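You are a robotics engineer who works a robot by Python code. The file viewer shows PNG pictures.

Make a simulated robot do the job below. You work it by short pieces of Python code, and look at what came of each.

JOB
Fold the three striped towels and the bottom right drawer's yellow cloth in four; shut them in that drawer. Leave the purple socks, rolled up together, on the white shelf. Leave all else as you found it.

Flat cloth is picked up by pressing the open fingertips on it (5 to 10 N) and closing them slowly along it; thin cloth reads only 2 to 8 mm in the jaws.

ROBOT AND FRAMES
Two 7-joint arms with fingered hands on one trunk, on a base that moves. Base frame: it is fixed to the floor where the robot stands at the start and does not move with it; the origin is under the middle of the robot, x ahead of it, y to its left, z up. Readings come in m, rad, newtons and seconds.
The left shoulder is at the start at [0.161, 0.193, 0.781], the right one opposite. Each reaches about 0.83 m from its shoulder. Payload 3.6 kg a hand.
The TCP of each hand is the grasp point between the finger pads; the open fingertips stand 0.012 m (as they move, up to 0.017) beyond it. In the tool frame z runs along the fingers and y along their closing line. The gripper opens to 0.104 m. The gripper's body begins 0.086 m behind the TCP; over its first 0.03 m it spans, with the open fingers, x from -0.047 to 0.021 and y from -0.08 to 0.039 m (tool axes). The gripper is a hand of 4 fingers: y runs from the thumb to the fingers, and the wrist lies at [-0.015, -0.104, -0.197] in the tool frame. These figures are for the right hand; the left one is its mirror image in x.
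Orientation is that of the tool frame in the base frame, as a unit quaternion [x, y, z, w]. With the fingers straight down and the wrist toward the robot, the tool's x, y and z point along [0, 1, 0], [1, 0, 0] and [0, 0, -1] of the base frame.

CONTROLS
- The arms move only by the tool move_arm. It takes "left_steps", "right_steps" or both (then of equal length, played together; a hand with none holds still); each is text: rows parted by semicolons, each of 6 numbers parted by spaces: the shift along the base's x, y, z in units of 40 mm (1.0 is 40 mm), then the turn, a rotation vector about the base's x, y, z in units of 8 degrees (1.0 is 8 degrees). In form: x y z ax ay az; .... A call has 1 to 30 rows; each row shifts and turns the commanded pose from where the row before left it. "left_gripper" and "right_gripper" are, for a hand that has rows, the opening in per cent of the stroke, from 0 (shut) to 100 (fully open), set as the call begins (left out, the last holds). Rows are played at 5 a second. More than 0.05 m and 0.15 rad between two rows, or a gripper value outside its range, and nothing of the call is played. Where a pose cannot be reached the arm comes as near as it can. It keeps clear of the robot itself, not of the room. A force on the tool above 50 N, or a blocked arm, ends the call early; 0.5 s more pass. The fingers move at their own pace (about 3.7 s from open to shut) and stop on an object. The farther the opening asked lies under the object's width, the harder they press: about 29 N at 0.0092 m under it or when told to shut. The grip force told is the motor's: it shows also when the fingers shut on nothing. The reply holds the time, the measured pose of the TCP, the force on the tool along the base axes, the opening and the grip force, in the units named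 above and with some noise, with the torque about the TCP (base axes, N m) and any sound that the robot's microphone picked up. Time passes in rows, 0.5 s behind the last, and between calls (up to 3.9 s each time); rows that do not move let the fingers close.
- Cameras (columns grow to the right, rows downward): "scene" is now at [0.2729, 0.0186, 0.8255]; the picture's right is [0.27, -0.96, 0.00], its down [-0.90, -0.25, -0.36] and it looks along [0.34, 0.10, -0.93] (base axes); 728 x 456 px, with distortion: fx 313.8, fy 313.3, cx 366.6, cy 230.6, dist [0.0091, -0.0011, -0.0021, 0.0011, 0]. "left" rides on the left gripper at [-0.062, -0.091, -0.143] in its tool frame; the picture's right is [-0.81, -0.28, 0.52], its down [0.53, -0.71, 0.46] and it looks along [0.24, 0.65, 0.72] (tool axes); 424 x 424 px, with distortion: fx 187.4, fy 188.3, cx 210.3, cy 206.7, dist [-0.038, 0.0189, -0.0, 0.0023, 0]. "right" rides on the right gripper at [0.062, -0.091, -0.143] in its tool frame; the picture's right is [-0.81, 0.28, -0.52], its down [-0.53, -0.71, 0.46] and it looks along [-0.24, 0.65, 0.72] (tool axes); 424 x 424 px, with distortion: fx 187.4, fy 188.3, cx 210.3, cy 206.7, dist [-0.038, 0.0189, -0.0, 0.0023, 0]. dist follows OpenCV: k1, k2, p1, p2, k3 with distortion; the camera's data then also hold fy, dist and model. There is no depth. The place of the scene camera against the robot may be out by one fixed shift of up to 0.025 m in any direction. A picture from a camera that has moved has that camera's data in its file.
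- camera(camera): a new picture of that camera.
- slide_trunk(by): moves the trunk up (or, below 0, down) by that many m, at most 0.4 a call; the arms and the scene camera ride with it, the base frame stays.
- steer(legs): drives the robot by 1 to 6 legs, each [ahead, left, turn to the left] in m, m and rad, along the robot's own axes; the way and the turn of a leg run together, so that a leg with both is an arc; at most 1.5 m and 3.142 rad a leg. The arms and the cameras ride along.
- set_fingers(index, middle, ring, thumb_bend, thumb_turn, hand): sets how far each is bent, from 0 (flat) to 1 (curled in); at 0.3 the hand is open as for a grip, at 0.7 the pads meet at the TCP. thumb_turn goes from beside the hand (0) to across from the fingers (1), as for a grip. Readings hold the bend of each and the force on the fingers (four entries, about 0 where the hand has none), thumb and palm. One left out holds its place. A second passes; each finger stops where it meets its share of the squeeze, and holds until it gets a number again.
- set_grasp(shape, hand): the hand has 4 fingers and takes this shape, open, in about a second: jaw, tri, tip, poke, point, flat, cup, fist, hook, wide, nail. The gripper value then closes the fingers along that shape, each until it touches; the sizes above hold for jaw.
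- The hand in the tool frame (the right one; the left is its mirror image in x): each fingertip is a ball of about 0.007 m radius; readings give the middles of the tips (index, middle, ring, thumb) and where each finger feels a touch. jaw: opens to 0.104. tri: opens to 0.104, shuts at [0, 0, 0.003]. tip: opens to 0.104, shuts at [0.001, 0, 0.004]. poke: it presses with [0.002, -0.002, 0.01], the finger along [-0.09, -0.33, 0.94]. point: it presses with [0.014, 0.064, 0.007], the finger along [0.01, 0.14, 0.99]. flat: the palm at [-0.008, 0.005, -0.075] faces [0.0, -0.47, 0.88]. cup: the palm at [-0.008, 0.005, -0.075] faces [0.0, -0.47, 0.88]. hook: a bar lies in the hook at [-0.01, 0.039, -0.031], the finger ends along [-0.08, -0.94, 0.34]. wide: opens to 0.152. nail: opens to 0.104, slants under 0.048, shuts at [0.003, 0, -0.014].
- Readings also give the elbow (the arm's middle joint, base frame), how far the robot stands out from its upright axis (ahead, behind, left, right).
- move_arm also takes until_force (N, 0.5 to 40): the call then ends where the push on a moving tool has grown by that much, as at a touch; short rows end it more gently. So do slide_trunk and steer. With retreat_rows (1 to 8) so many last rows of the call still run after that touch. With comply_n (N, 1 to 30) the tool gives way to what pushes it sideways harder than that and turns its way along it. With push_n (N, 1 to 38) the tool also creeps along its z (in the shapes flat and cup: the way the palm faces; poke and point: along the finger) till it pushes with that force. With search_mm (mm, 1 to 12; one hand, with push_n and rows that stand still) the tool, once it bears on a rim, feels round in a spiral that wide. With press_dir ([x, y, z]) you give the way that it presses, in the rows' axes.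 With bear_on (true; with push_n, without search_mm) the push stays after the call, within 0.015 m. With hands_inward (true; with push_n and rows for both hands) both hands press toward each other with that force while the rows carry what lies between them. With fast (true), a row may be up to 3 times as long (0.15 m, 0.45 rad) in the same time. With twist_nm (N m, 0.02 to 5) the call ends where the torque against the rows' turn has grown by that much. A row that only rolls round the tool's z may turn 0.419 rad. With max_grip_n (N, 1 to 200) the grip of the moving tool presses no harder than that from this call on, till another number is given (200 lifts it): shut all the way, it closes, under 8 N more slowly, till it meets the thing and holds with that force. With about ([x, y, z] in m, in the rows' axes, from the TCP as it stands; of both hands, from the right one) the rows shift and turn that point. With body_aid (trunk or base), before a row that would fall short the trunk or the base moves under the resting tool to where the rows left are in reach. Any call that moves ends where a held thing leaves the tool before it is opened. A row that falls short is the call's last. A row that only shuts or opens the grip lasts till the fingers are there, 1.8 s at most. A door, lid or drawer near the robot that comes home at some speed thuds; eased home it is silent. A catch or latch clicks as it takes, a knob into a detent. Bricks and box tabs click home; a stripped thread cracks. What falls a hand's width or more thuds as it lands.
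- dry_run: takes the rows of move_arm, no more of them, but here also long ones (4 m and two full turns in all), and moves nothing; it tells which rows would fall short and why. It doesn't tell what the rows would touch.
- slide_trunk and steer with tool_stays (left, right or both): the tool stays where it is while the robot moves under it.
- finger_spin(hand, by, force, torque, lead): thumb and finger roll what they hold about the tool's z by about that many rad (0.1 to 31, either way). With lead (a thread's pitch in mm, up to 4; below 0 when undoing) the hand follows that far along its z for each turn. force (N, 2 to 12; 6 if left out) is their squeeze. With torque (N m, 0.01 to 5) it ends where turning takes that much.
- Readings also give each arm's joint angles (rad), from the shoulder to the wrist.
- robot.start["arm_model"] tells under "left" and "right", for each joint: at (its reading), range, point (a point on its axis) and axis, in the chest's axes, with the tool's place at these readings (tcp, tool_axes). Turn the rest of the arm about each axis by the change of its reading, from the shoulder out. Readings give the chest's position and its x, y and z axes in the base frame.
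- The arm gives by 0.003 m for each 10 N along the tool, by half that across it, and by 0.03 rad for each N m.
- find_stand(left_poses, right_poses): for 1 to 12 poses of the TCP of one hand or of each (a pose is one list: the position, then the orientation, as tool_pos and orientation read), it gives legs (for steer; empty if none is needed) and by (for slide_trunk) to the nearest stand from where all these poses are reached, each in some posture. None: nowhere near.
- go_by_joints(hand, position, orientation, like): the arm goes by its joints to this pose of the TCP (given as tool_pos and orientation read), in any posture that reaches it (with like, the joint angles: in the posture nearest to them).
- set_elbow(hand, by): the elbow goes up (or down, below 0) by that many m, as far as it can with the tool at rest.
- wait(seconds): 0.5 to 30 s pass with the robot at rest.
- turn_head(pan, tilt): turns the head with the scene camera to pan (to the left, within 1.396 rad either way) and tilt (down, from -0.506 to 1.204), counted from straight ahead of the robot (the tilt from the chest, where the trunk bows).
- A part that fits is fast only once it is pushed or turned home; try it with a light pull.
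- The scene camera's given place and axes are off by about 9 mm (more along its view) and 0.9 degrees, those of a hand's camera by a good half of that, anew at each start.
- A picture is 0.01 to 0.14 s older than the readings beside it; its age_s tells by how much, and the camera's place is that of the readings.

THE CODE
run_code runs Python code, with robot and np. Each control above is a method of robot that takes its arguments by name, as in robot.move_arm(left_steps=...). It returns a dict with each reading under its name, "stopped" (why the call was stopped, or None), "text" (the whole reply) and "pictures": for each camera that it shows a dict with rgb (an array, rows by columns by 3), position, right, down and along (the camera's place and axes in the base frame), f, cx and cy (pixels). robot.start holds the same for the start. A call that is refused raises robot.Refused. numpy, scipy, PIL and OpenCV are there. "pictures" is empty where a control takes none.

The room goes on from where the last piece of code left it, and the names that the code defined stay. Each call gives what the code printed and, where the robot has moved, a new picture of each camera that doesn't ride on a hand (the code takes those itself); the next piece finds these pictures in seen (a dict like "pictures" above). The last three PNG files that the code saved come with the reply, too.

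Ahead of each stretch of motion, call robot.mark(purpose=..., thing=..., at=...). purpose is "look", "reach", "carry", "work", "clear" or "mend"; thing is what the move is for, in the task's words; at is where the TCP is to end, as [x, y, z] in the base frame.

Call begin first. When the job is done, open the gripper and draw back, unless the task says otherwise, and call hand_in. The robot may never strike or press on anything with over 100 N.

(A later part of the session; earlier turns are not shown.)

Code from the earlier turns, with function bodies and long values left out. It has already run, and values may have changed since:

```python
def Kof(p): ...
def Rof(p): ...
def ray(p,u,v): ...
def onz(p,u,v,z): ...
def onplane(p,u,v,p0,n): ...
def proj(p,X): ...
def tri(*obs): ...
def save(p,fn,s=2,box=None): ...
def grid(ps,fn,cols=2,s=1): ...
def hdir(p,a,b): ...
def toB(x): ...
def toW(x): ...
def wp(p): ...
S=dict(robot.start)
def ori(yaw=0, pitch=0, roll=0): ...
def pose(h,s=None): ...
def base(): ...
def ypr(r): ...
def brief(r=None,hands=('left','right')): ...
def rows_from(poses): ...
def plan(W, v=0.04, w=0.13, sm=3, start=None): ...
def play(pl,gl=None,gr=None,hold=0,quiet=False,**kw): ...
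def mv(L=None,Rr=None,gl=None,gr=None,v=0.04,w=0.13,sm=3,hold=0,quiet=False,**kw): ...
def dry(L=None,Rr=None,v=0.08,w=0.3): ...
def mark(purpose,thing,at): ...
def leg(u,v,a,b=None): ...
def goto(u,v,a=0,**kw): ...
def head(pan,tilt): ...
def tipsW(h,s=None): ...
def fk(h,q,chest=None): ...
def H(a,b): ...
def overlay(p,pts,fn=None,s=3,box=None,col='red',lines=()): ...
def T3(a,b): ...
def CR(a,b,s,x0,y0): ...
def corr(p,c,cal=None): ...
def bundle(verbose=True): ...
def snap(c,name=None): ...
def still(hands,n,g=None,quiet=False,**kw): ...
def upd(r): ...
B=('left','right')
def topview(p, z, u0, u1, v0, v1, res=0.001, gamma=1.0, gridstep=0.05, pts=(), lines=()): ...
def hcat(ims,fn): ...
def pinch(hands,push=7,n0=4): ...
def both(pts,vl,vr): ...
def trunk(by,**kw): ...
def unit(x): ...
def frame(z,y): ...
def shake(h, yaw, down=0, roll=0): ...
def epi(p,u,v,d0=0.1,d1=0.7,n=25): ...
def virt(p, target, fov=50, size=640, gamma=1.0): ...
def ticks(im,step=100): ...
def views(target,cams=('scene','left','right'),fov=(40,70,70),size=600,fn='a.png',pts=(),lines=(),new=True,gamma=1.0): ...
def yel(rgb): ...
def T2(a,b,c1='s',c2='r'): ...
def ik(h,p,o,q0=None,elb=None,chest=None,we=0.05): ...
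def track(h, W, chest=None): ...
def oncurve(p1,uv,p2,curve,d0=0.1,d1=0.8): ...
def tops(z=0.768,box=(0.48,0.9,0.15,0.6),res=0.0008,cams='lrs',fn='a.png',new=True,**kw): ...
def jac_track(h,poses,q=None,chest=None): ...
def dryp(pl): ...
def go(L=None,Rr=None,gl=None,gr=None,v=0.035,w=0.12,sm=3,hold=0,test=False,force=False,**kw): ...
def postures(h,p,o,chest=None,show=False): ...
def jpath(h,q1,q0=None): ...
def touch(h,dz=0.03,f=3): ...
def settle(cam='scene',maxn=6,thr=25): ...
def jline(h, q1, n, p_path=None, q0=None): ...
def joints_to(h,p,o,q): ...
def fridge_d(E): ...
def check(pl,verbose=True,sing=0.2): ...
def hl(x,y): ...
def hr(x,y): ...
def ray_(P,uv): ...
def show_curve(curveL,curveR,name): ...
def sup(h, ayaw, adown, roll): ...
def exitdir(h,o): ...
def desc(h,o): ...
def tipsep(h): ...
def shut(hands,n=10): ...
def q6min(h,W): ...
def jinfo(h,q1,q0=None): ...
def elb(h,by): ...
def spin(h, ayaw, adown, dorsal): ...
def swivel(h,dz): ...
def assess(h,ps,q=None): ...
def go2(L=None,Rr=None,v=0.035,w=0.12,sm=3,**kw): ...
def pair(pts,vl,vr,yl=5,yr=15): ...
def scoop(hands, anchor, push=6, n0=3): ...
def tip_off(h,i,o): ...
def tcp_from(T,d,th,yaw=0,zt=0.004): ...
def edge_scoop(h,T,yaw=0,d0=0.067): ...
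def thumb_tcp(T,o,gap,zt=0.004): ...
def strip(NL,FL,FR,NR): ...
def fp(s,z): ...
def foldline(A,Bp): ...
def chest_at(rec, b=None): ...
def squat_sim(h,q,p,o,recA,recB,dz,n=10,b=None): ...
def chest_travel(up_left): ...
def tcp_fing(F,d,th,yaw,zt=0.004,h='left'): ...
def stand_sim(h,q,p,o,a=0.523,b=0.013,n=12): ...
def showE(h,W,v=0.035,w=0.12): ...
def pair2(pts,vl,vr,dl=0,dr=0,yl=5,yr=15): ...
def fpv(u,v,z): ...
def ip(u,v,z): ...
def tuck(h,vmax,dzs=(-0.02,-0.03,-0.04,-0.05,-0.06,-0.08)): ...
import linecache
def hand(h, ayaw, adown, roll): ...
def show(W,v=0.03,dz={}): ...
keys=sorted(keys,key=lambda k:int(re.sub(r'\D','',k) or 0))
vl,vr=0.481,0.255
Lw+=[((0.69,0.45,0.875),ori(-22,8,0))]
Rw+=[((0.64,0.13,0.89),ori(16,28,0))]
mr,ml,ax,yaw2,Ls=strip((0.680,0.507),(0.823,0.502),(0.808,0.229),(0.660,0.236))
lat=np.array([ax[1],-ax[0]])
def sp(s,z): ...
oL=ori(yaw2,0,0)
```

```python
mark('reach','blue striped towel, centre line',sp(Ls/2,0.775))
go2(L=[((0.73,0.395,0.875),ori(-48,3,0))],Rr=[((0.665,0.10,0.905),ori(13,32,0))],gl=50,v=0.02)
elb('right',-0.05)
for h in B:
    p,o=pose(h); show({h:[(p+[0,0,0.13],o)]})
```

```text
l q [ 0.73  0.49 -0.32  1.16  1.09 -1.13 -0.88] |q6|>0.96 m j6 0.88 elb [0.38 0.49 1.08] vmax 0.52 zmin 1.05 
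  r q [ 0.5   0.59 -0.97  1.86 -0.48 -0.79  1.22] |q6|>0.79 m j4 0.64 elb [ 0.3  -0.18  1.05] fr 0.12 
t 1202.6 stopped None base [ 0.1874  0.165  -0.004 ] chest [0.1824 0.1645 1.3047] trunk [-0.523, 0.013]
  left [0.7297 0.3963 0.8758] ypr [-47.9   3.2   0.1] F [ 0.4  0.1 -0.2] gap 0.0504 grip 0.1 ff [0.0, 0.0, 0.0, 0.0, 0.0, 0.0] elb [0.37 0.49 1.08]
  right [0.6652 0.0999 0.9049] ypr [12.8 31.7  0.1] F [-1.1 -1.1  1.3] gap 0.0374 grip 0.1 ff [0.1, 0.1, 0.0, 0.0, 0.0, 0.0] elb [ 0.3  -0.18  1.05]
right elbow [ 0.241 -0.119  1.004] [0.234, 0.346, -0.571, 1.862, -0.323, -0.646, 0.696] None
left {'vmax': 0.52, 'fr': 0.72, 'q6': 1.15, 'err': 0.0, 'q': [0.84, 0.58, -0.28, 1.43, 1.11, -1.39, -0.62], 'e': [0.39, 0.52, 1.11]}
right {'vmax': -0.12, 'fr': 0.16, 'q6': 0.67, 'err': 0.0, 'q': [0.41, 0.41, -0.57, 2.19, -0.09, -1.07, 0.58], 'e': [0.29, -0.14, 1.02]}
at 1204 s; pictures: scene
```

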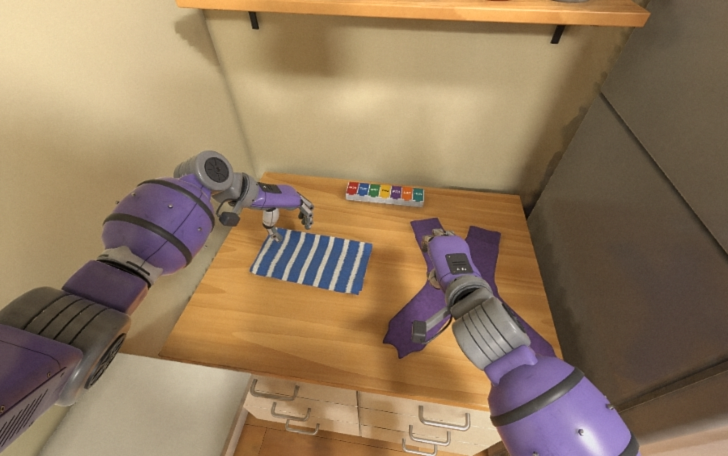

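```python
trunk(-0.13,tool_stays='both'); print('leant' in S['text'])
go2(L=[(sp(Ls/2+0.01,0.84),ori(yaw2+12,0,0)),(sp(Ls/2,0.797),oL)],v=0.02)
print(np.round(tipsW('left'),3).tolist())
views(sp(Ls/2,0.775),cams=('scene','left','right'),fov=(34,70,50),size=600,pts=[np.r_[t[:2],0.765] for t in tipsW('left')])
tops(0.765,(0.62,0.87,0.19,0.55),cams='s',res=0.0005,fn='b.png',new=False)
```

```text
t 1206.4 stopped None base [ 0.1874  0.165  -0.004 ] chest [0.2411 0.1641 1.1701] trunk [-0.393, 0.143]
  left [0.7296 0.3961 0.8763] ypr [-47.9   3.   -0.1] F [ 0.7  0.4 -0.2] gap 0.0504 grip 0.0 ff [0.1, 0.1, 0.1, 0.1, 0.0, 0.1] elb [0.4  0.54 0.95]
  right [0.6652 0.0999 0.9054] ypr [12.8 31.8 -0. ] F [-0.8 -1.2  1.7] gap 0.0374 grip 0.1 ff [0.0, 0.0, 0.1, 0.0, 0.0, 0.0] elb [ 0.3  -0.13  0.87]
[0.61, 0.26, 0.45, 0.36] [0.8695, 0.1138, -0.4806]
False
  l q [ 1.26  0.5  -0.45  1.12  1.31 -1.64 -1.42] |q6|>1.45 m j6 0.37 elb [0.47 0.49 0.98] vmax 0.54 zmin 0.95 
t 1208.7 stopped None base [ 0.1874  0.165  -0.004 ] chest [0.2413 0.164  1.1701] trunk [-0.393, 0.143]
  left [0.7389 0.3683 0.7962] ypr [-93.7   0.3   0.1] F [ 0.5  0.8 -0.2] gap 0.0504 grip 0.0 ff [0.1, 0.1, 0.0, 0.0, 0.0, 0.1] elb [0.47 0.49 0.98]
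[[0.731, 0.336, 0.792], [0.748, 0.335, 0.792], [0.765, 0.332, 0.797], [0.742, 0.402, 0.793]]
at 1209 s; pictures: scene, a.png, b.png
```

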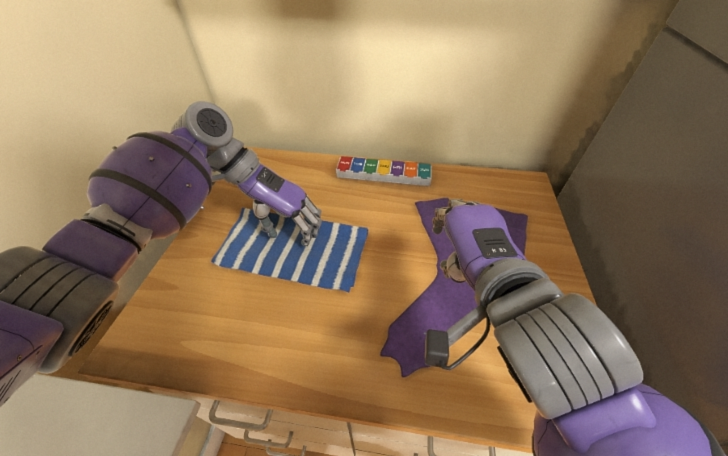

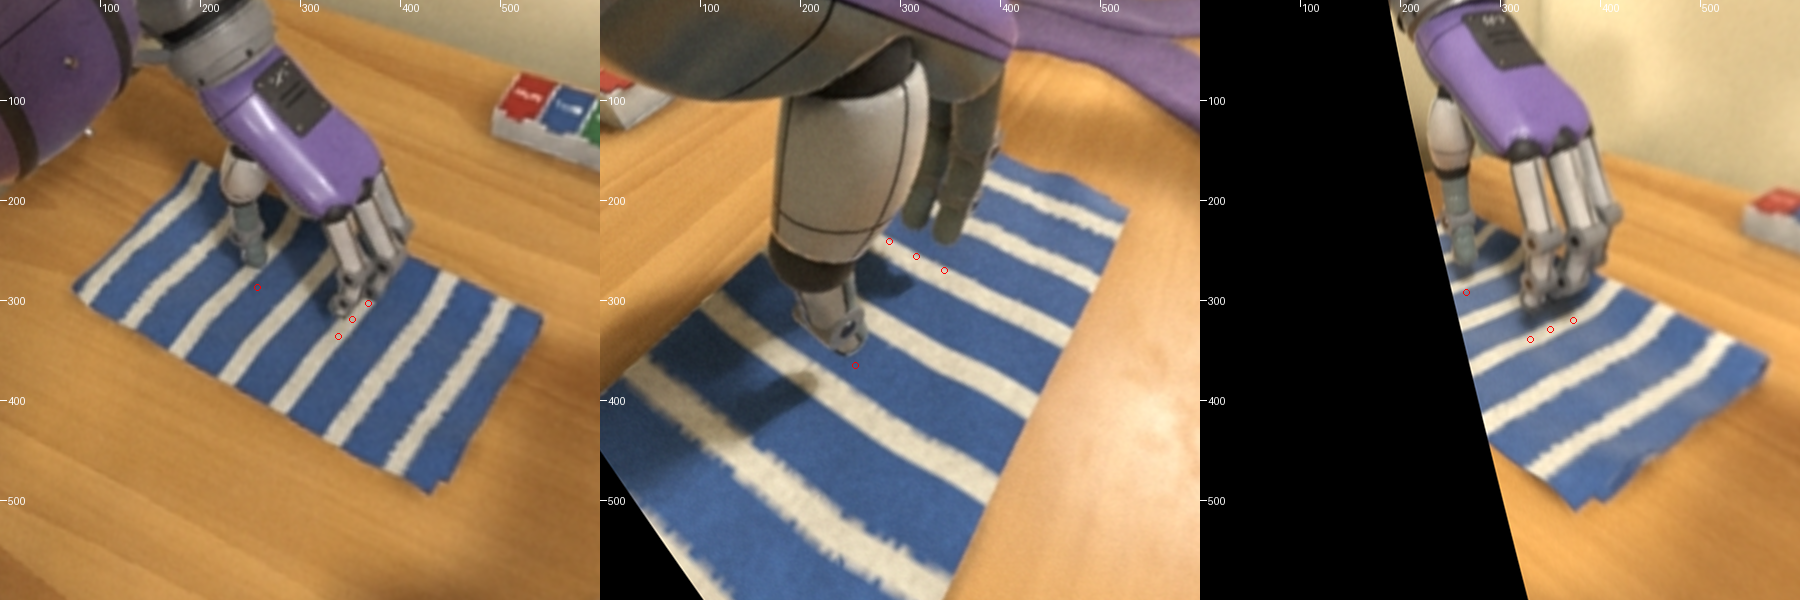

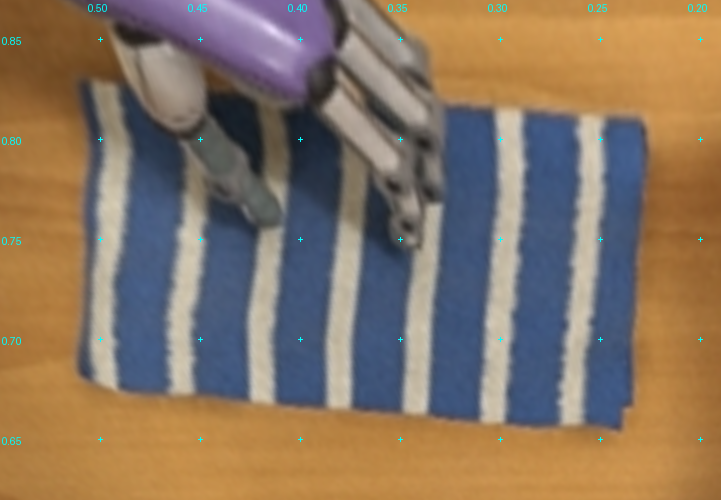

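```python
play(plan({'left':[(sp(Ls/2+0.001,0.768),oL)]},0.004,0.1,1),until_force=2,quiet=True)
print(np.round(tipsW('left'),3).tolist())
mark('work','blue striped towel: second fold',sp(Ls/2,0.94))
pinch(['left'],push=6,n0=3)
print(np.round(tipsW('left'),3).tolist())
views(sp(Ls/2,0.78),cams=('scene','left','right'),fov=(30,70,40),size=640)
```

```text
[[0.731, 0.338, 0.769], [0.748, 0.336, 0.769], [0.765, 0.333, 0.773], [0.742, 0.404, 0.77]]
t 1215.9 stopped None base [ 0.1874  0.165  -0.004 ] chest [0.2407 0.164  1.1702] trunk [-0.394, 0.142]
  left [0.7399 0.3697 0.7737] ypr [-93.6  -0.2   0.2] F [0.9 0.4 6.2] gap 0.0 grip 28.7 ff [0.1, 0.0, 0.0, 0.0, 0.1, 0.0] elb [0.47 0.49 0.97]
  tipsep left [0.013  0.0137]
[[0.734, 0.366, 0.77], [0.75, 0.364, 0.77], [0.767, 0.368, 0.773], [0.74, 0.379, 0.77]]
at 1216 s; pictures: scene, a.png
```

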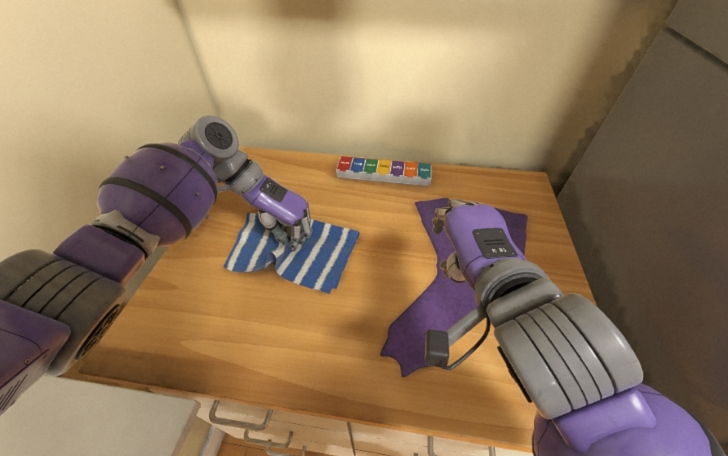

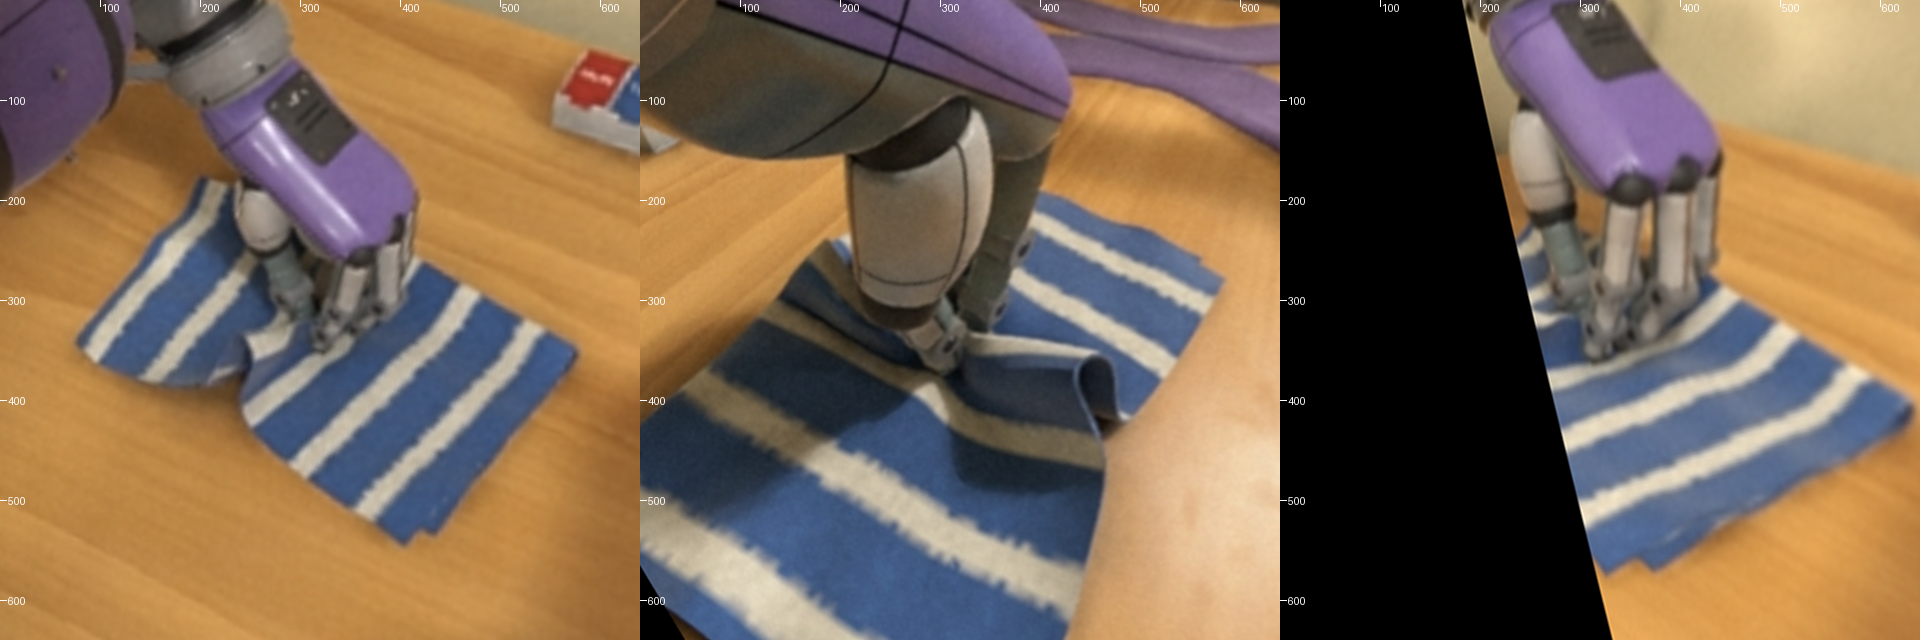

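```python
p,o=pose('left')
go(L=[(p+[0,0,0.06],o)],v=0.008)
print(tipsep('left'))
views(sp(Ls/2,0.80),cams=('scene','left','right'),fov=(30,70,40),size=640)
```

```text
l q [ 1.29  0.52 -0.43  1.19  1.33 -1.7  -1.35] |q6|>1.60 m j6 0.31 elb [0.48 0.5  0.99] vmax 0.50 zmin 0.97 
t 1218.2 stopped None base [ 0.1874  0.165  -0.004 ] chest [0.2412 0.1641 1.1701] trunk [-0.394, 0.142]
  left [0.7388 0.3697 0.8308] ypr [-93.7  -0.2   0.1] F [ 0.3  0.5 -0.4] gap 0.0 grip 28.7 ff [0.0, 0.0, 0.1, 0.0, 0.0, 0.0] elb [0.48 0.5  0.98]
[0.013  0.0137 0.009 ]
at 1218 s; pictures: scene, a.png
```

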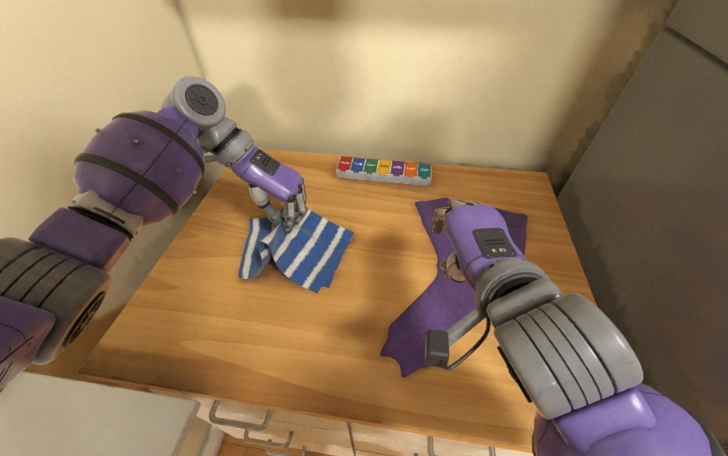

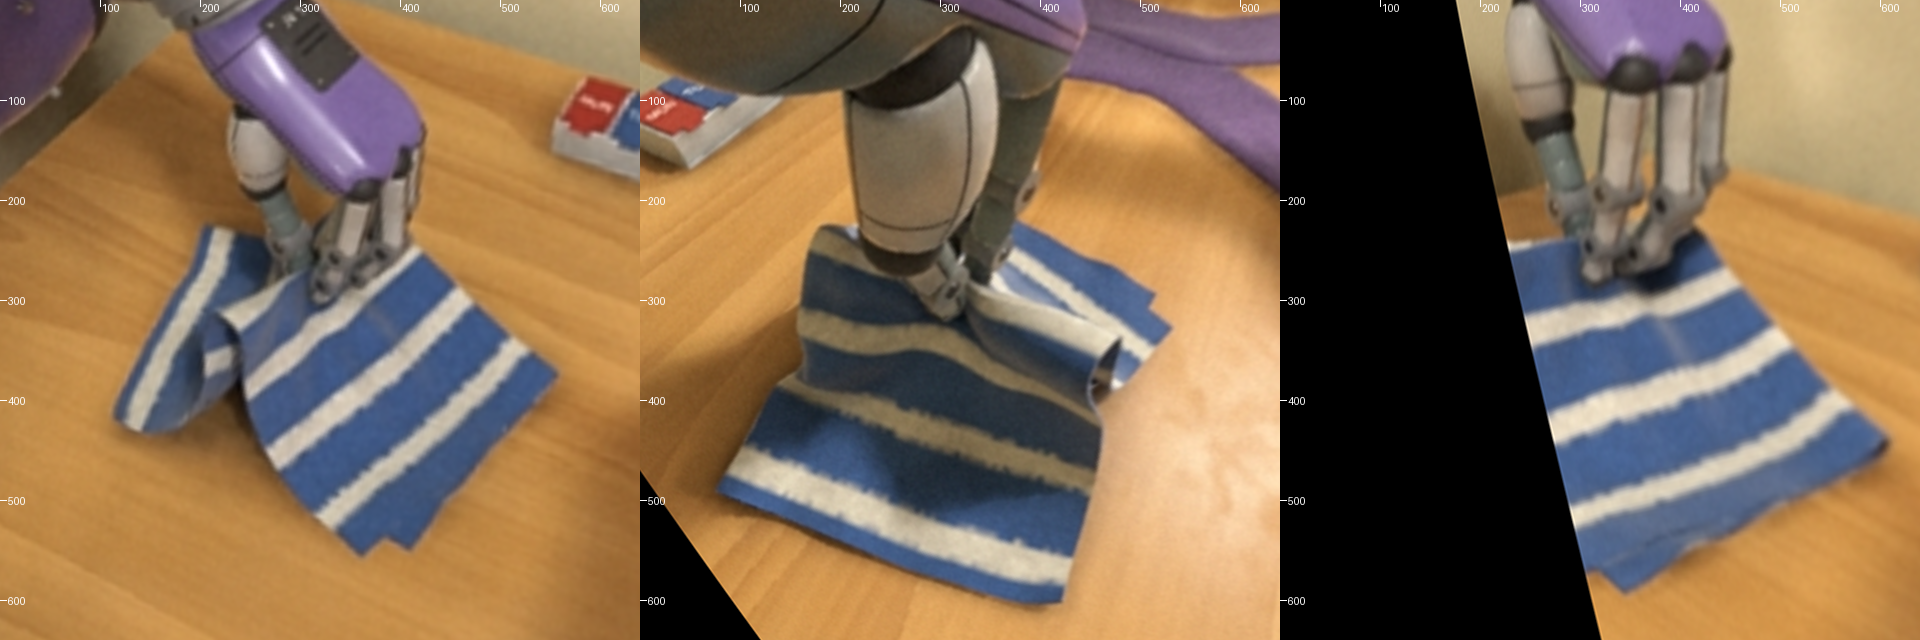

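```python
p,o=pose('left')
go(L=[(p+[-0.005,0,0.105],o)],v=0.011,hold=2)
print(tipsep('left'))
views(pose('left')[0]-[0,0,0.06],cams=('scene','left','right'),fov=(30,70,55),size=640,gamma=0.85)
```

```text
l q [ 1.42  0.55 -0.39  1.33  1.41 -1.87 -1.15] |q6|>1.71 m j6 0.14 elb [0.49 0.51 1.02] vmax 0.51 zmin 0.98 
t 1221.1 stopped None base [ 0.1874  0.165  -0.004 ] chest [0.2412 0.1641 1.1701] trunk [-0.394, 0.142]
  left [0.7345 0.3696 0.936 ] ypr [-93.6  -0.2   0.1] F [ 0.6  0.5 -0.3] gap 0.0 grip 28.9 ff [0.0, 0.0, 0.0, 0.0, 0.0, 0.0] elb [0.49 0.52 1.03]
[0.013  0.0137 0.009 ]
at 1222 s; pictures: scene, a.png
```

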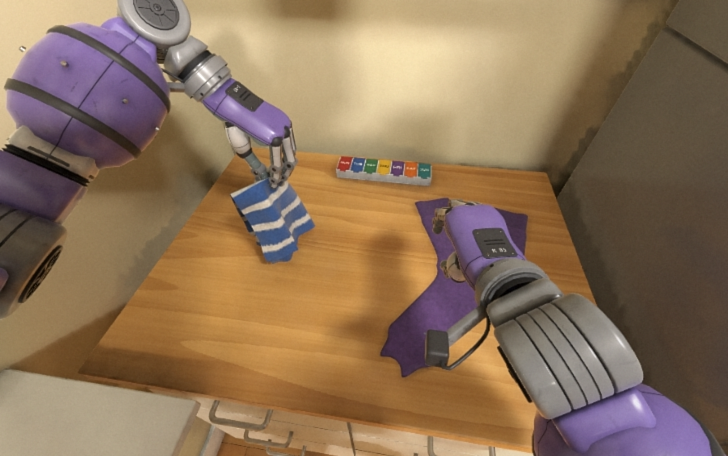

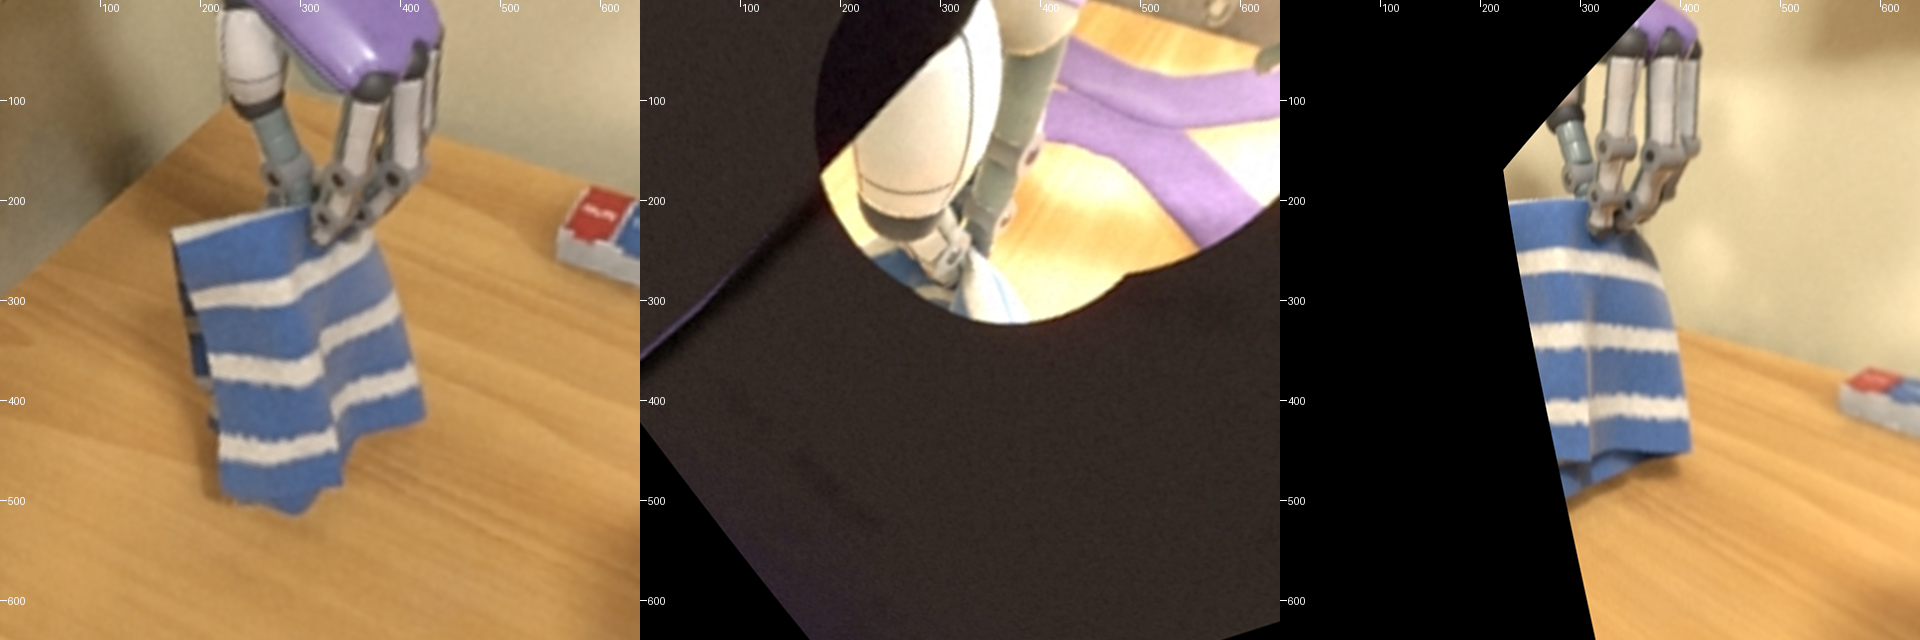

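```python
mark('carry','blue striped towel',(0.47,0.094,0.16))
go2(L=[((0.71,0.36,0.965),ori(-45,4,0))],v=0.02,w=0.08)
settle(maxn=3,thr=150)
views(pose('left')[0]-[0,0,0.07],cams=('scene','left','right'),fov=(30,70,55),size=640,gamma=0.85)
```

```text
l q [ 1.17  0.8  -0.33  1.93  1.22 -1.47 -0.14] |q6|>1.47 m j6 0.23 elb [0.42 0.57 1.  ] vmax 0.57 zmin 1.00 
t 1225.1 stopped None base [ 0.1874  0.165  -0.004 ] chest [0.2412 0.164  1.1701] trunk [-0.394, 0.142]
  left [0.709  0.3598 0.9647] ypr [-45.1   4.1  -0.2] F [ 0.6  0.3 -0.6] gap 0.0 grip 29.0 ff [0.0, 0.1, 0.0, 0.0, 0.1, 0.1] elb [0.42 0.57 1.  ]
moving px 26
at 1226 s; pictures: scene, a.png
```

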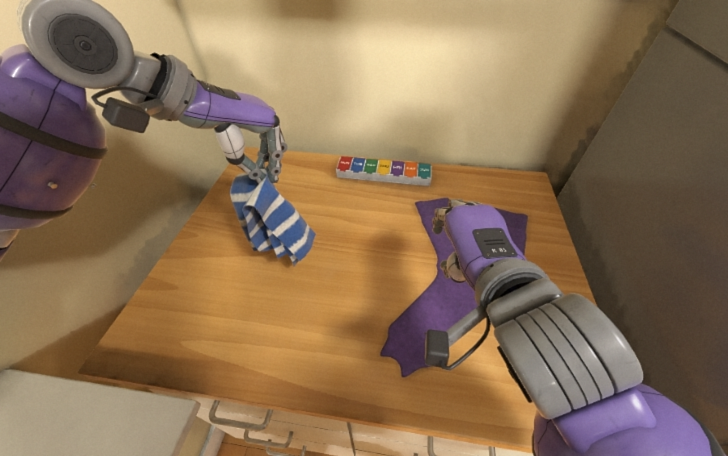

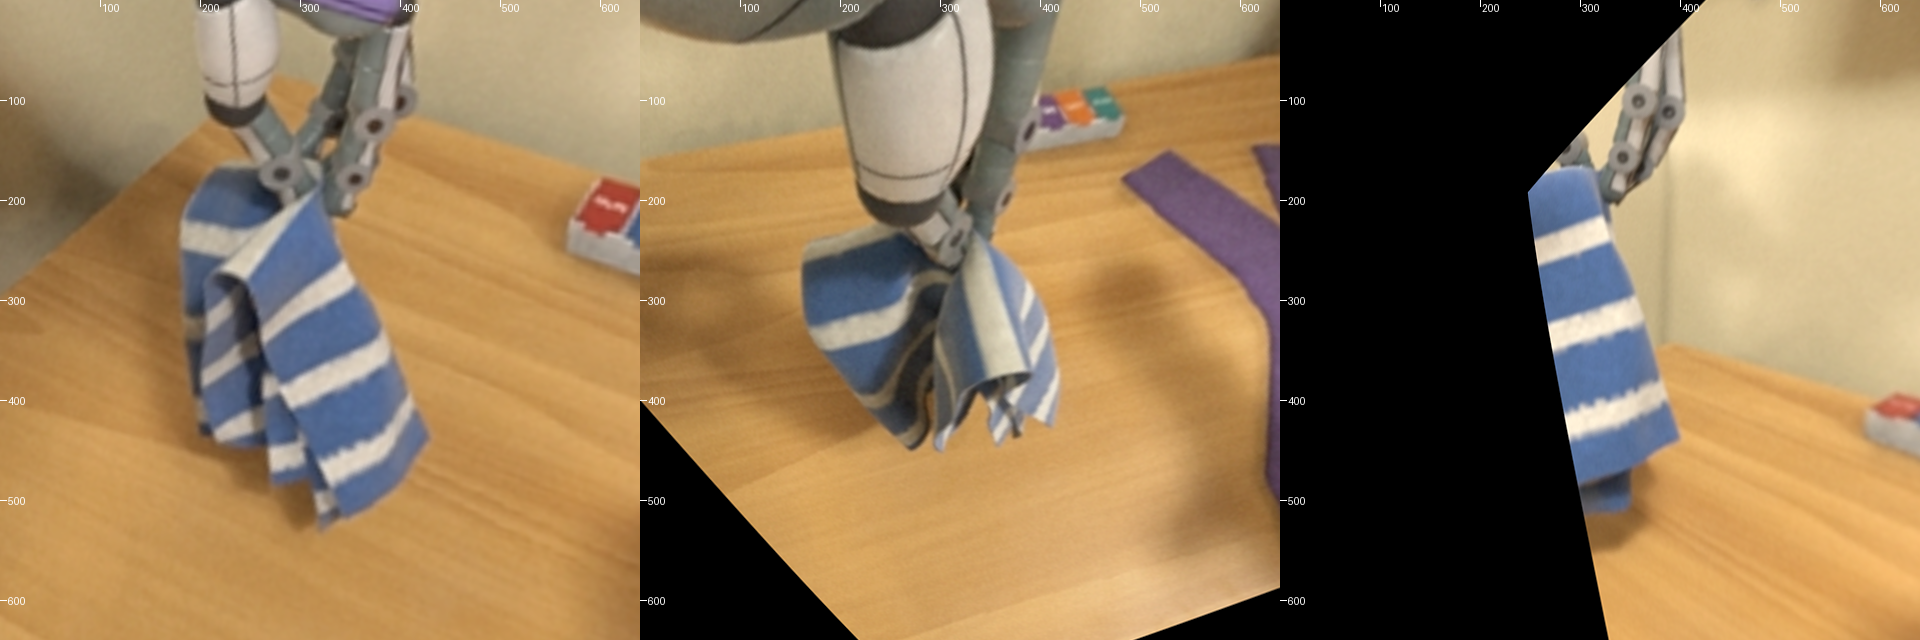

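```python
elb('left',-0.04)
go2(L=[((0.68,0.32,0.98),ori(-5,12,0))],v=0.025,w=0.1)
print('leant' in S['text'])
goto(-0.195,0.038,0.0); print('leant' in S['text'])
Lw=[((0.35,0.165,0.83),ori(8,26,0))]; Rw=[((0.33,-0.014,0.76),ori(-3,25,0))]
mark('reach','bottom right drawer',(0.457,0.03,0.201))
go2(L=Lw,Rr=Rw,v=0.03,gr=27)
q=stand_sim('left',np.array(S['left_joint angles']),*pose('left'),a=0.143,b=0.523)
q=stand_sim('right',np.array(S['right_joint angles']),*pose('right'),a=0.143,b=0.523)
```

```text
left elbow [0.431 0.536 0.967] [1.112, 0.63, -0.155, 1.932, 1.112, -1.642, -0.222] None
  l q [ 1.02  0.5  -0.31  2.38  0.41 -1.83  0.55] |q6|>1.63 m j4 0.14 elb [0.42 0.5  0.93] vmax 0.54 zmin 0.93 
t 1229.8 stopped None base [ 0.1874  0.165  -0.004 ] chest [0.2413 0.164  1.1698] trunk [-0.394, 0.142]
  left [0.6801 0.3192 0.9798] ypr [-5.1 11.9  0. ] F [ 0.9  0.5 -0.1] gap 0.0 grip 29.9 ff [0.1, 0.0, 0.0, 0.0, 0.1, 0.1] elb [0.42 0.49 0.93]
False
t 1232.5 stopped None base [-0.1894  0.037   0.011 ] chest [-0.1329  0.0382  1.1698] trunk [-0.394, 0.142]
  left [0.304  0.1998 0.9799] ypr [-4.3 11.9  0. ] F [ 1.1 -0.1 -0.3] gap 0.0 grip 29.1 ff [0.0, 0.0, 0.1, 0.1, 0.0, 0.1] elb [0.04 0.37 0.93]
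  right [ 0.2918 -0.02    0.9043] ypr [13.7 31.8 -0. ] F [-0.8 -1.   1.7] gap 0.0374 grip 0.0 ff [0.0, 0.0, 0.1, 0.0, 0.0, 0.1] elb [-0.07 -0.26  0.87]
False
  l q [ 0.67  0.36 -0.57  2.07 -0.38 -1.21  0.84] |q6|>1.21 m j4 0.14 elb [-0.04  0.33  0.87] vmax 0.37 zmin 0.87 
  r q [ 0.5   0.12 -0.55  1.89 -0.59 -0.97  0.77] |q6|>0.97 m j4 0.14 elb [-0.09 -0.17  0.85] fr 0.33 
t 1235.4 stopped None base [-0.1899  0.0369  0.011 ] chest [-0.1339  0.0378  1.17  ] trunk [-0.394, 0.142]
  left [0.3499 0.1648 0.8301] ypr [ 7.9 25.9  0. ] F [1.2 0.2 0.1] gap 0.0 grip 28.7 ff [0.0, 0.0, 0.0, 0.0, 0.0, 0.1] elb [-0.04  0.33  0.87]
  right [ 0.3298 -0.0139  0.76  ] ypr [-3.2 25.   0.1] F [-0.6 -1.3  0.9] gap 0.0273 grip 0.1 ff [0.0, 0.1, 0.0, 0.0, 0.0, 0.0] elb [-0.07 -0.2   0.85]
left end q [ 0.73  0.36 -0.56  2.31 -0.52 -1.24  0.81] err 0.000 min|q6| 1.21 elbows [[-0.04, 0.33, 0.81], [-0.04, 0.33, 0.74], [-0.04, 0.33, 0.67], [-0.04, 0.33, 0.61], [-0.04, 0.33, 0.55], [-0.04, 0.33, 0.48]]
right end q [ 0.62  0.21 -0.64  2.1  -0.74 -1.02  0.88] err 0.000 min|q6| 1.02 elbows [[-0.07, -0.2, 0.79], [-0.07, -0.2, 0.72], [-0.07, -0.2, 0.66], [-0.07, -0.2, 0.6], [-0.07, -0.2, 0.54], [-0.07, -0.2, 0.47]]
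at 1236 s; pictures: scene
```

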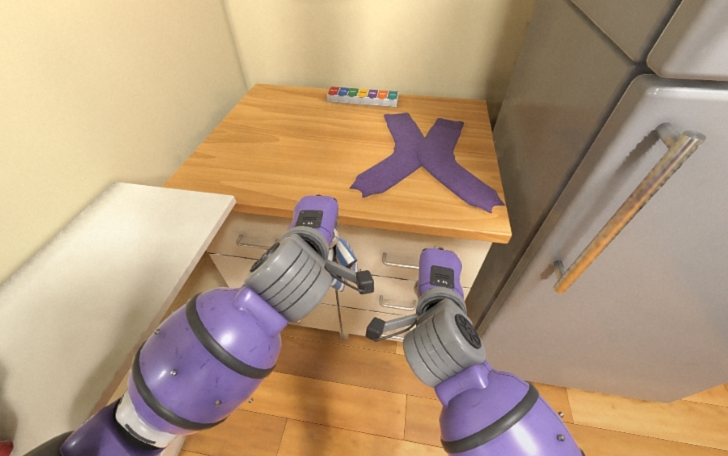

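```python
tuck('left',0.25)
if toW(np.array(S['left_elbow']))[1]<0.27:
    r=trunk(-0.13); print('leant' in S['text'])
    if not r['stopped'] and toW(np.array(S['left_elbow']))[1]<0.29:
        r=trunk(-0.253); print('leant' in S['text'])
```

```text
tuck -0.023 [-0.087  0.226  0.849]
left elbow [-0.075  0.262  0.851] [0.553, 0.133, -0.363, 2.072, -0.403, -1.112, 0.553] None
t 1238.7 stopped None base [-0.1899  0.0369  0.011 ] chest [-0.1113  0.038   1.0478] trunk [-0.264, 0.272]
  left [0.3505 0.1649 0.7014] ypr [ 7.8 25.7  0.1] F [1.1 0.  0.3] gap 0.0 grip 29.3 ff [0.1, 0.0, 0.1, 0.0, 0.0, 0.1] elb [-0.1   0.18  0.73]
  right [ 0.3302 -0.0141  0.6316] ypr [-3.2 25.1  0.2] F [-0.7 -1.1  0.6] gap 0.0273 grip 0.1 ff [0.1, 0.0, 0.1, 0.0, 0.0, 0.0] elb [-0.12 -0.1   0.73]
[0.57, 0.29, 0.26, 0.26] [0.8001, 0.1163, -0.5885]
False
t 1242.4 stopped None base [-0.1899  0.0369  0.011 ] chest [-0.0404  0.0386  0.7946] trunk [-0.011, 0.525]
  left [0.3503 0.1645 0.448 ] ypr [ 7.8 25.7  0.1] F [1.2 0.  0. ] gap 0.0 grip 28.9 ff [0.0, 0.0, 0.1, 0.1, 0.1, 0.1] elb [-0.06  0.28  0.47]
  right [ 0.33   -0.0137  0.3778] ypr [-3.2 25.   0.1] F [-0.7 -1.8  0.9] gap 0.0273 grip 0.0 ff [0.1, 0.2, 0.0, 0.0, 0.0, 0.0] elb [-0.05 -0.22  0.48]
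[0.57, 0.29, 0.31, 0.33] [0.6664, 0.0968, -0.7393]
False
at 1243 s; pictures: scene
```

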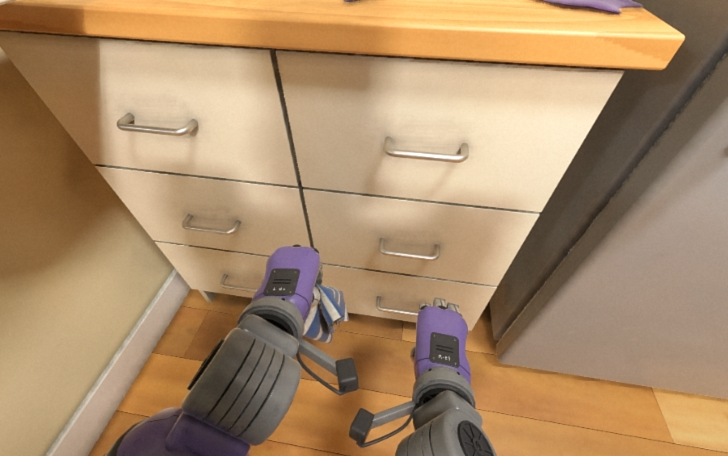

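```python
go2(L=[((0.36,0.185,0.475),ori(8,26,0))],Rr=[((0.405,0.029,0.25),ori(-3,42,0))],v=0.025)
views([0.455,0.025,0.20],cams=('scene','right'),fov=(30,70),size=560,pts=[(0.455,0.025,0.20)])
```

```text
l q [ 0.68  0.25 -0.38  2.39 -0.41 -1.22  0.58] |q6|>1.15 m j4 0.13 elb [-0.05  0.3   0.47] vmax 0.30 zmin 0.47 
  r q [ 0.9   0.07 -0.84  1.16 -1.58 -0.84  1.96] |q6|>0.80 m j4 0.44 elb [ 0.02 -0.15  0.47] fr 0.35 
t 1244.8 stopped None base [-0.1899  0.0369  0.011 ] chest [-0.0403  0.0385  0.7942] trunk [-0.011, 0.525]
  left [0.3601 0.1853 0.4751] ypr [ 8.  26.1  0.2] F [ 1.4 -0.1  0.4] gap 0.0 grip 28.8 ff [0.1, 0.0, 0.1, 0.0, 0.0, 0.1] elb [-0.05  0.3   0.47]
  right [0.4052 0.0283 0.2496] ypr [-2.9 42.2  0.1] F [-0.9 -1.1  1.9] gap 0.0273 grip 0.1 ff [0.1, 0.1, 0.0, 0.1, 0.1, 0.0] elb [ 0.05 -0.18  0.48]
at 1245 s; pictures: scene, a.png
```

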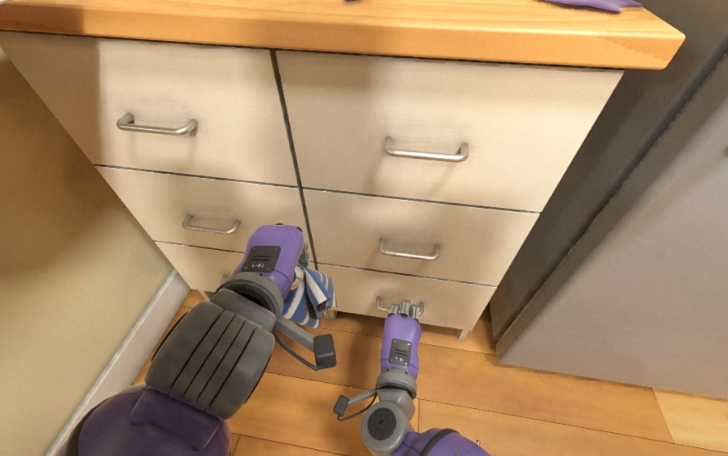

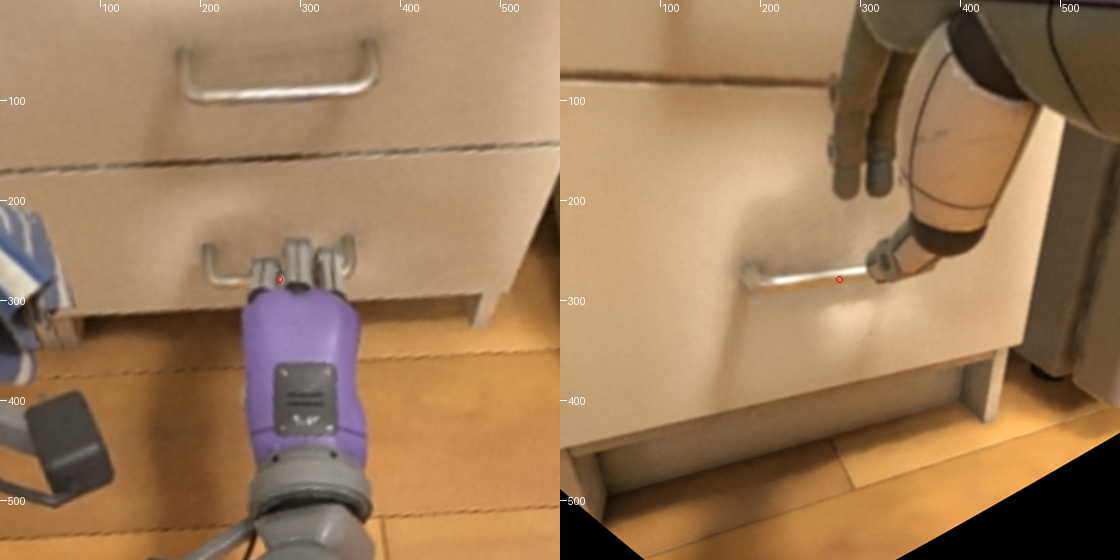

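```python
go2(Rr=[((0.457,0.030,0.201),ori(-1,44,0))],v=0.008,sm=1,until_force=6)
shut(['right'],7)
mark('work','bottom right drawer: open',(0.157,0.03,0.201))
p,o=pose('right')
for d in (0.12,0.10,0.09):
    if dryp(plan({'right':[(p-[d,0,0],None)]},0.012,0.1,2)): break
print(d)
r=play(plan({'right':[(p-[d,0,0],None)]},0.012,0.1,2),until_force=30)
if not r['stopped'] and S['right_finger_gap']>0.001:
    r=upd(robot.steer(legs=[[-0.18,0,0]],until_force=15)); brief()
```

```text
r q [ 1.27 -0.14 -1.26  0.33 -1.54 -0.96  2.57] |q6|>0.96 m j2 0.26 elb [ 0.11 -0.08  0.51] fr 0.31 
t 1248.6 stopped None base [-0.1895  0.0372  0.002 ] chest [-0.0405  0.0386  0.7942] trunk [-0.011, 0.525]
  right [0.4559 0.0309 0.2015] ypr [-0.9 44.1 -0.2] F [-4.8 -1.3  2.1] gap 0.0268 grip 0.0 ff [0.1, 3.5, 0.0, 0.0, 0.0, 0.0] elb [ 0.11 -0.08  0.51]
t 1251.3 stopped None base [-0.1894  0.0372  0.002 ] chest [-0.0395  0.0386  0.794 ] trunk [-0.011, 0.525]
  right [0.4585 0.0294 0.1995] ypr [-0.7 43.7 -0.1] F [ 9.8  1.7 -4. ] gap 0.0 grip 28.9 ff [20.2, 6.1, 5.5, 0.0, 30.0, 0.0] elb [ 0.11 -0.08  0.51]
  tipsep right [0.0101 0.0106 0.0136]
0.12
t 1257.5 stopped None base [-0.1894  0.0372  0.002 ] chest [-0.0398  0.0386  0.7943] trunk [-0.011, 0.525]
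  right [0.3429 0.0295 0.1991] ypr [-0.8 44.  -0.1] F [11.5  1.6  0.3] gap 0.0 grip 28.9 ff [21.0, 5.3, 5.5, 0.1, 25.4, 0.1] elb [ 0.1  -0.16  0.49]
at 1258 s; pictures: scene
```

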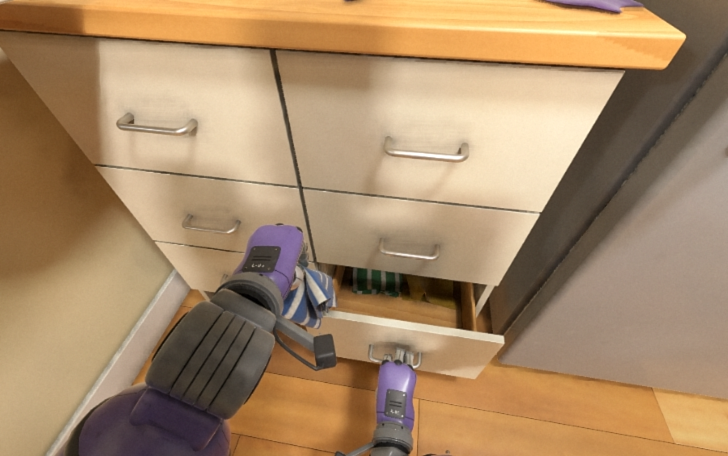

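```python
r=upd(robot.steer(legs=[[-0.18,0,0]],until_force=15)); brief()
mark('clear','bottom right drawer',(0.04,-0.165,0.39))
still(['right'],5,g=27,quiet=True)
p,o=pose('right'); z=o.as_matrix()[:,2]; pl_=pose('left')[0]
Lw=[(pl_+[-0.005,0,0],ori(8,24,0)),((0.125,0.18,0.47),ori(5,12,0)),((0.088,0.165,0.468),ori(0,0,0))]
Rw=[(p-0.045*z,o),((0.11,-0.01,0.30),ori(8,25,0)),((0.04,-0.165,0.39),ori(28,10,0))]
print(go(L=Lw,Rr=Rw,v=[0.012,0.03,0.03],test=True))
```

```text
t 1261.5 stopped None base [-0.3623  0.0372  0.002 ] chest [-0.2177  0.0373  0.7944] trunk [-0.011, 0.526]
  left [0.183  0.1824 0.4747] ypr [ 7.8 26.1  0.1] F [1.3 0.  0.2] gap 0.0 grip 29.0 ff [0.1, 0.0, 0.0, 0.1, 0.0, 0.1] elb [-0.22  0.3   0.47]
  right [0.1644 0.0295 0.199 ] ypr [-0.9 43.9 -0. ] F [11.3  5.3 -1.6] gap 0.0 grip 28.8 ff [20.9, 4.8, 5.2, 0.0, 25.9, 0.1] elb [-0.08 -0.16  0.49]
  l q [ 0.69 -0.4  -0.09  2.49 -0.37 -1.72 -0.28] |q6|>1.22 m j2 0.00 elb [-0.22  0.11  0.49] vmax 0.30 zmin 0.47 ['REACH']
  r q [ 1.84  1.46 -2.05  2.43 -0.4  -0.65  1.52] |q6|>0.65 m j4 0.08 elb [-0.16 -0.46  0.74] fr 0.44 
DRY: left hand would fall short: row 9, 10, 12, 14 (row 9: joint 4 at its end (1 is at the shoulder); short by 0.012 m and 0.052 rad; the last pose is in reach with the trunk moved by 0.05 m; with body_aid the robot looks for a place from which the rows are in reach)
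test True False
False
at 1266 s; pictures: scene
```

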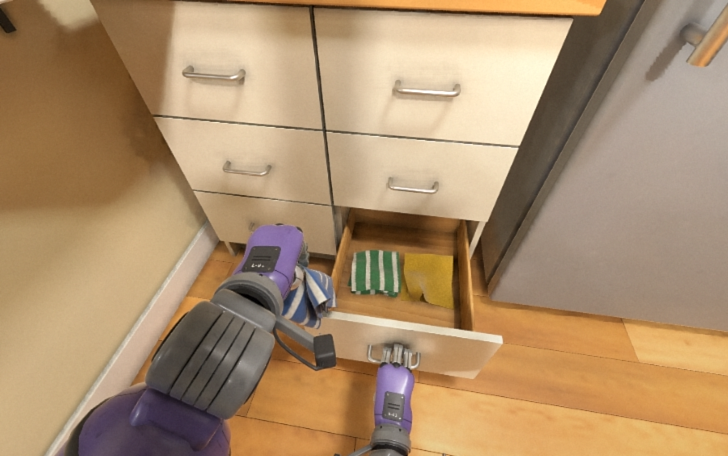

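```python
Lw=[(pl_+[-0.005,0,0],ori(8,24,0)),((0.135,0.18,0.472),ori(5,13,0)),((0.108,0.168,0.468),ori(0,4,0))]
go(L=Lw,Rr=Rw,v=[0.012,0.03,0.03])
mark('carry','blue striped towel',(0.475,0.094,0.16))
goto(-0.088,0.008,0.0); print('leant' in S['text'])
head(0.0,1.1)
views(pose('left')[0]-[0,0,0.07],cams=('scene','left','right'),fov=(36,80,36),size=620,gamma=0.8,pts=[pose('left')[0]])
tops(0.125,box=(0.22,0.58,-0.18,0.22),res=0.0007,cams='sr',fn='b.png',new=False)
```

```text
l q [ 0.78  0.22 -0.34  2.5  -0.08 -1.73  0.38] |q6|>1.22 m j4 0.01 elb [-0.19  0.29  0.47] vmax 0.30 zmin 0.47 
  r q [ 1.84  1.46 -2.05  2.43 -0.4  -0.65  1.52] |q6|>0.65 m j4 0.08 elb [-0.16 -0.46  0.74] fr 0.44 
DRY: left hand would fall short: row 10, 12, 15 (row 10: joint 4 at its end (1 is at the shoulder); short by 0.005 m and 0.017 rad; the last pose is in reach with the trunk moved by 0.05 m; with body_aid the robot looks for a place from which the rows are in reach)
Traceback (most recent call last):
  File "code409", line 2, in <module>
    go(L=Lw,Rr=Rw,v=[0.012,0.03,0.03])
    ~~^^^^^^^^^^^^^^^^^^^^^^^^^^^^^^^^
  File "code64", line 44, in go
    if not (a and b) and not force: raise RuntimeError('not played')
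                                    ^^^^^^^^^^^^^^^^^^^^^^^^^^^^^^^^
RuntimeError: not played
at 1266 s; pictures: scene
```

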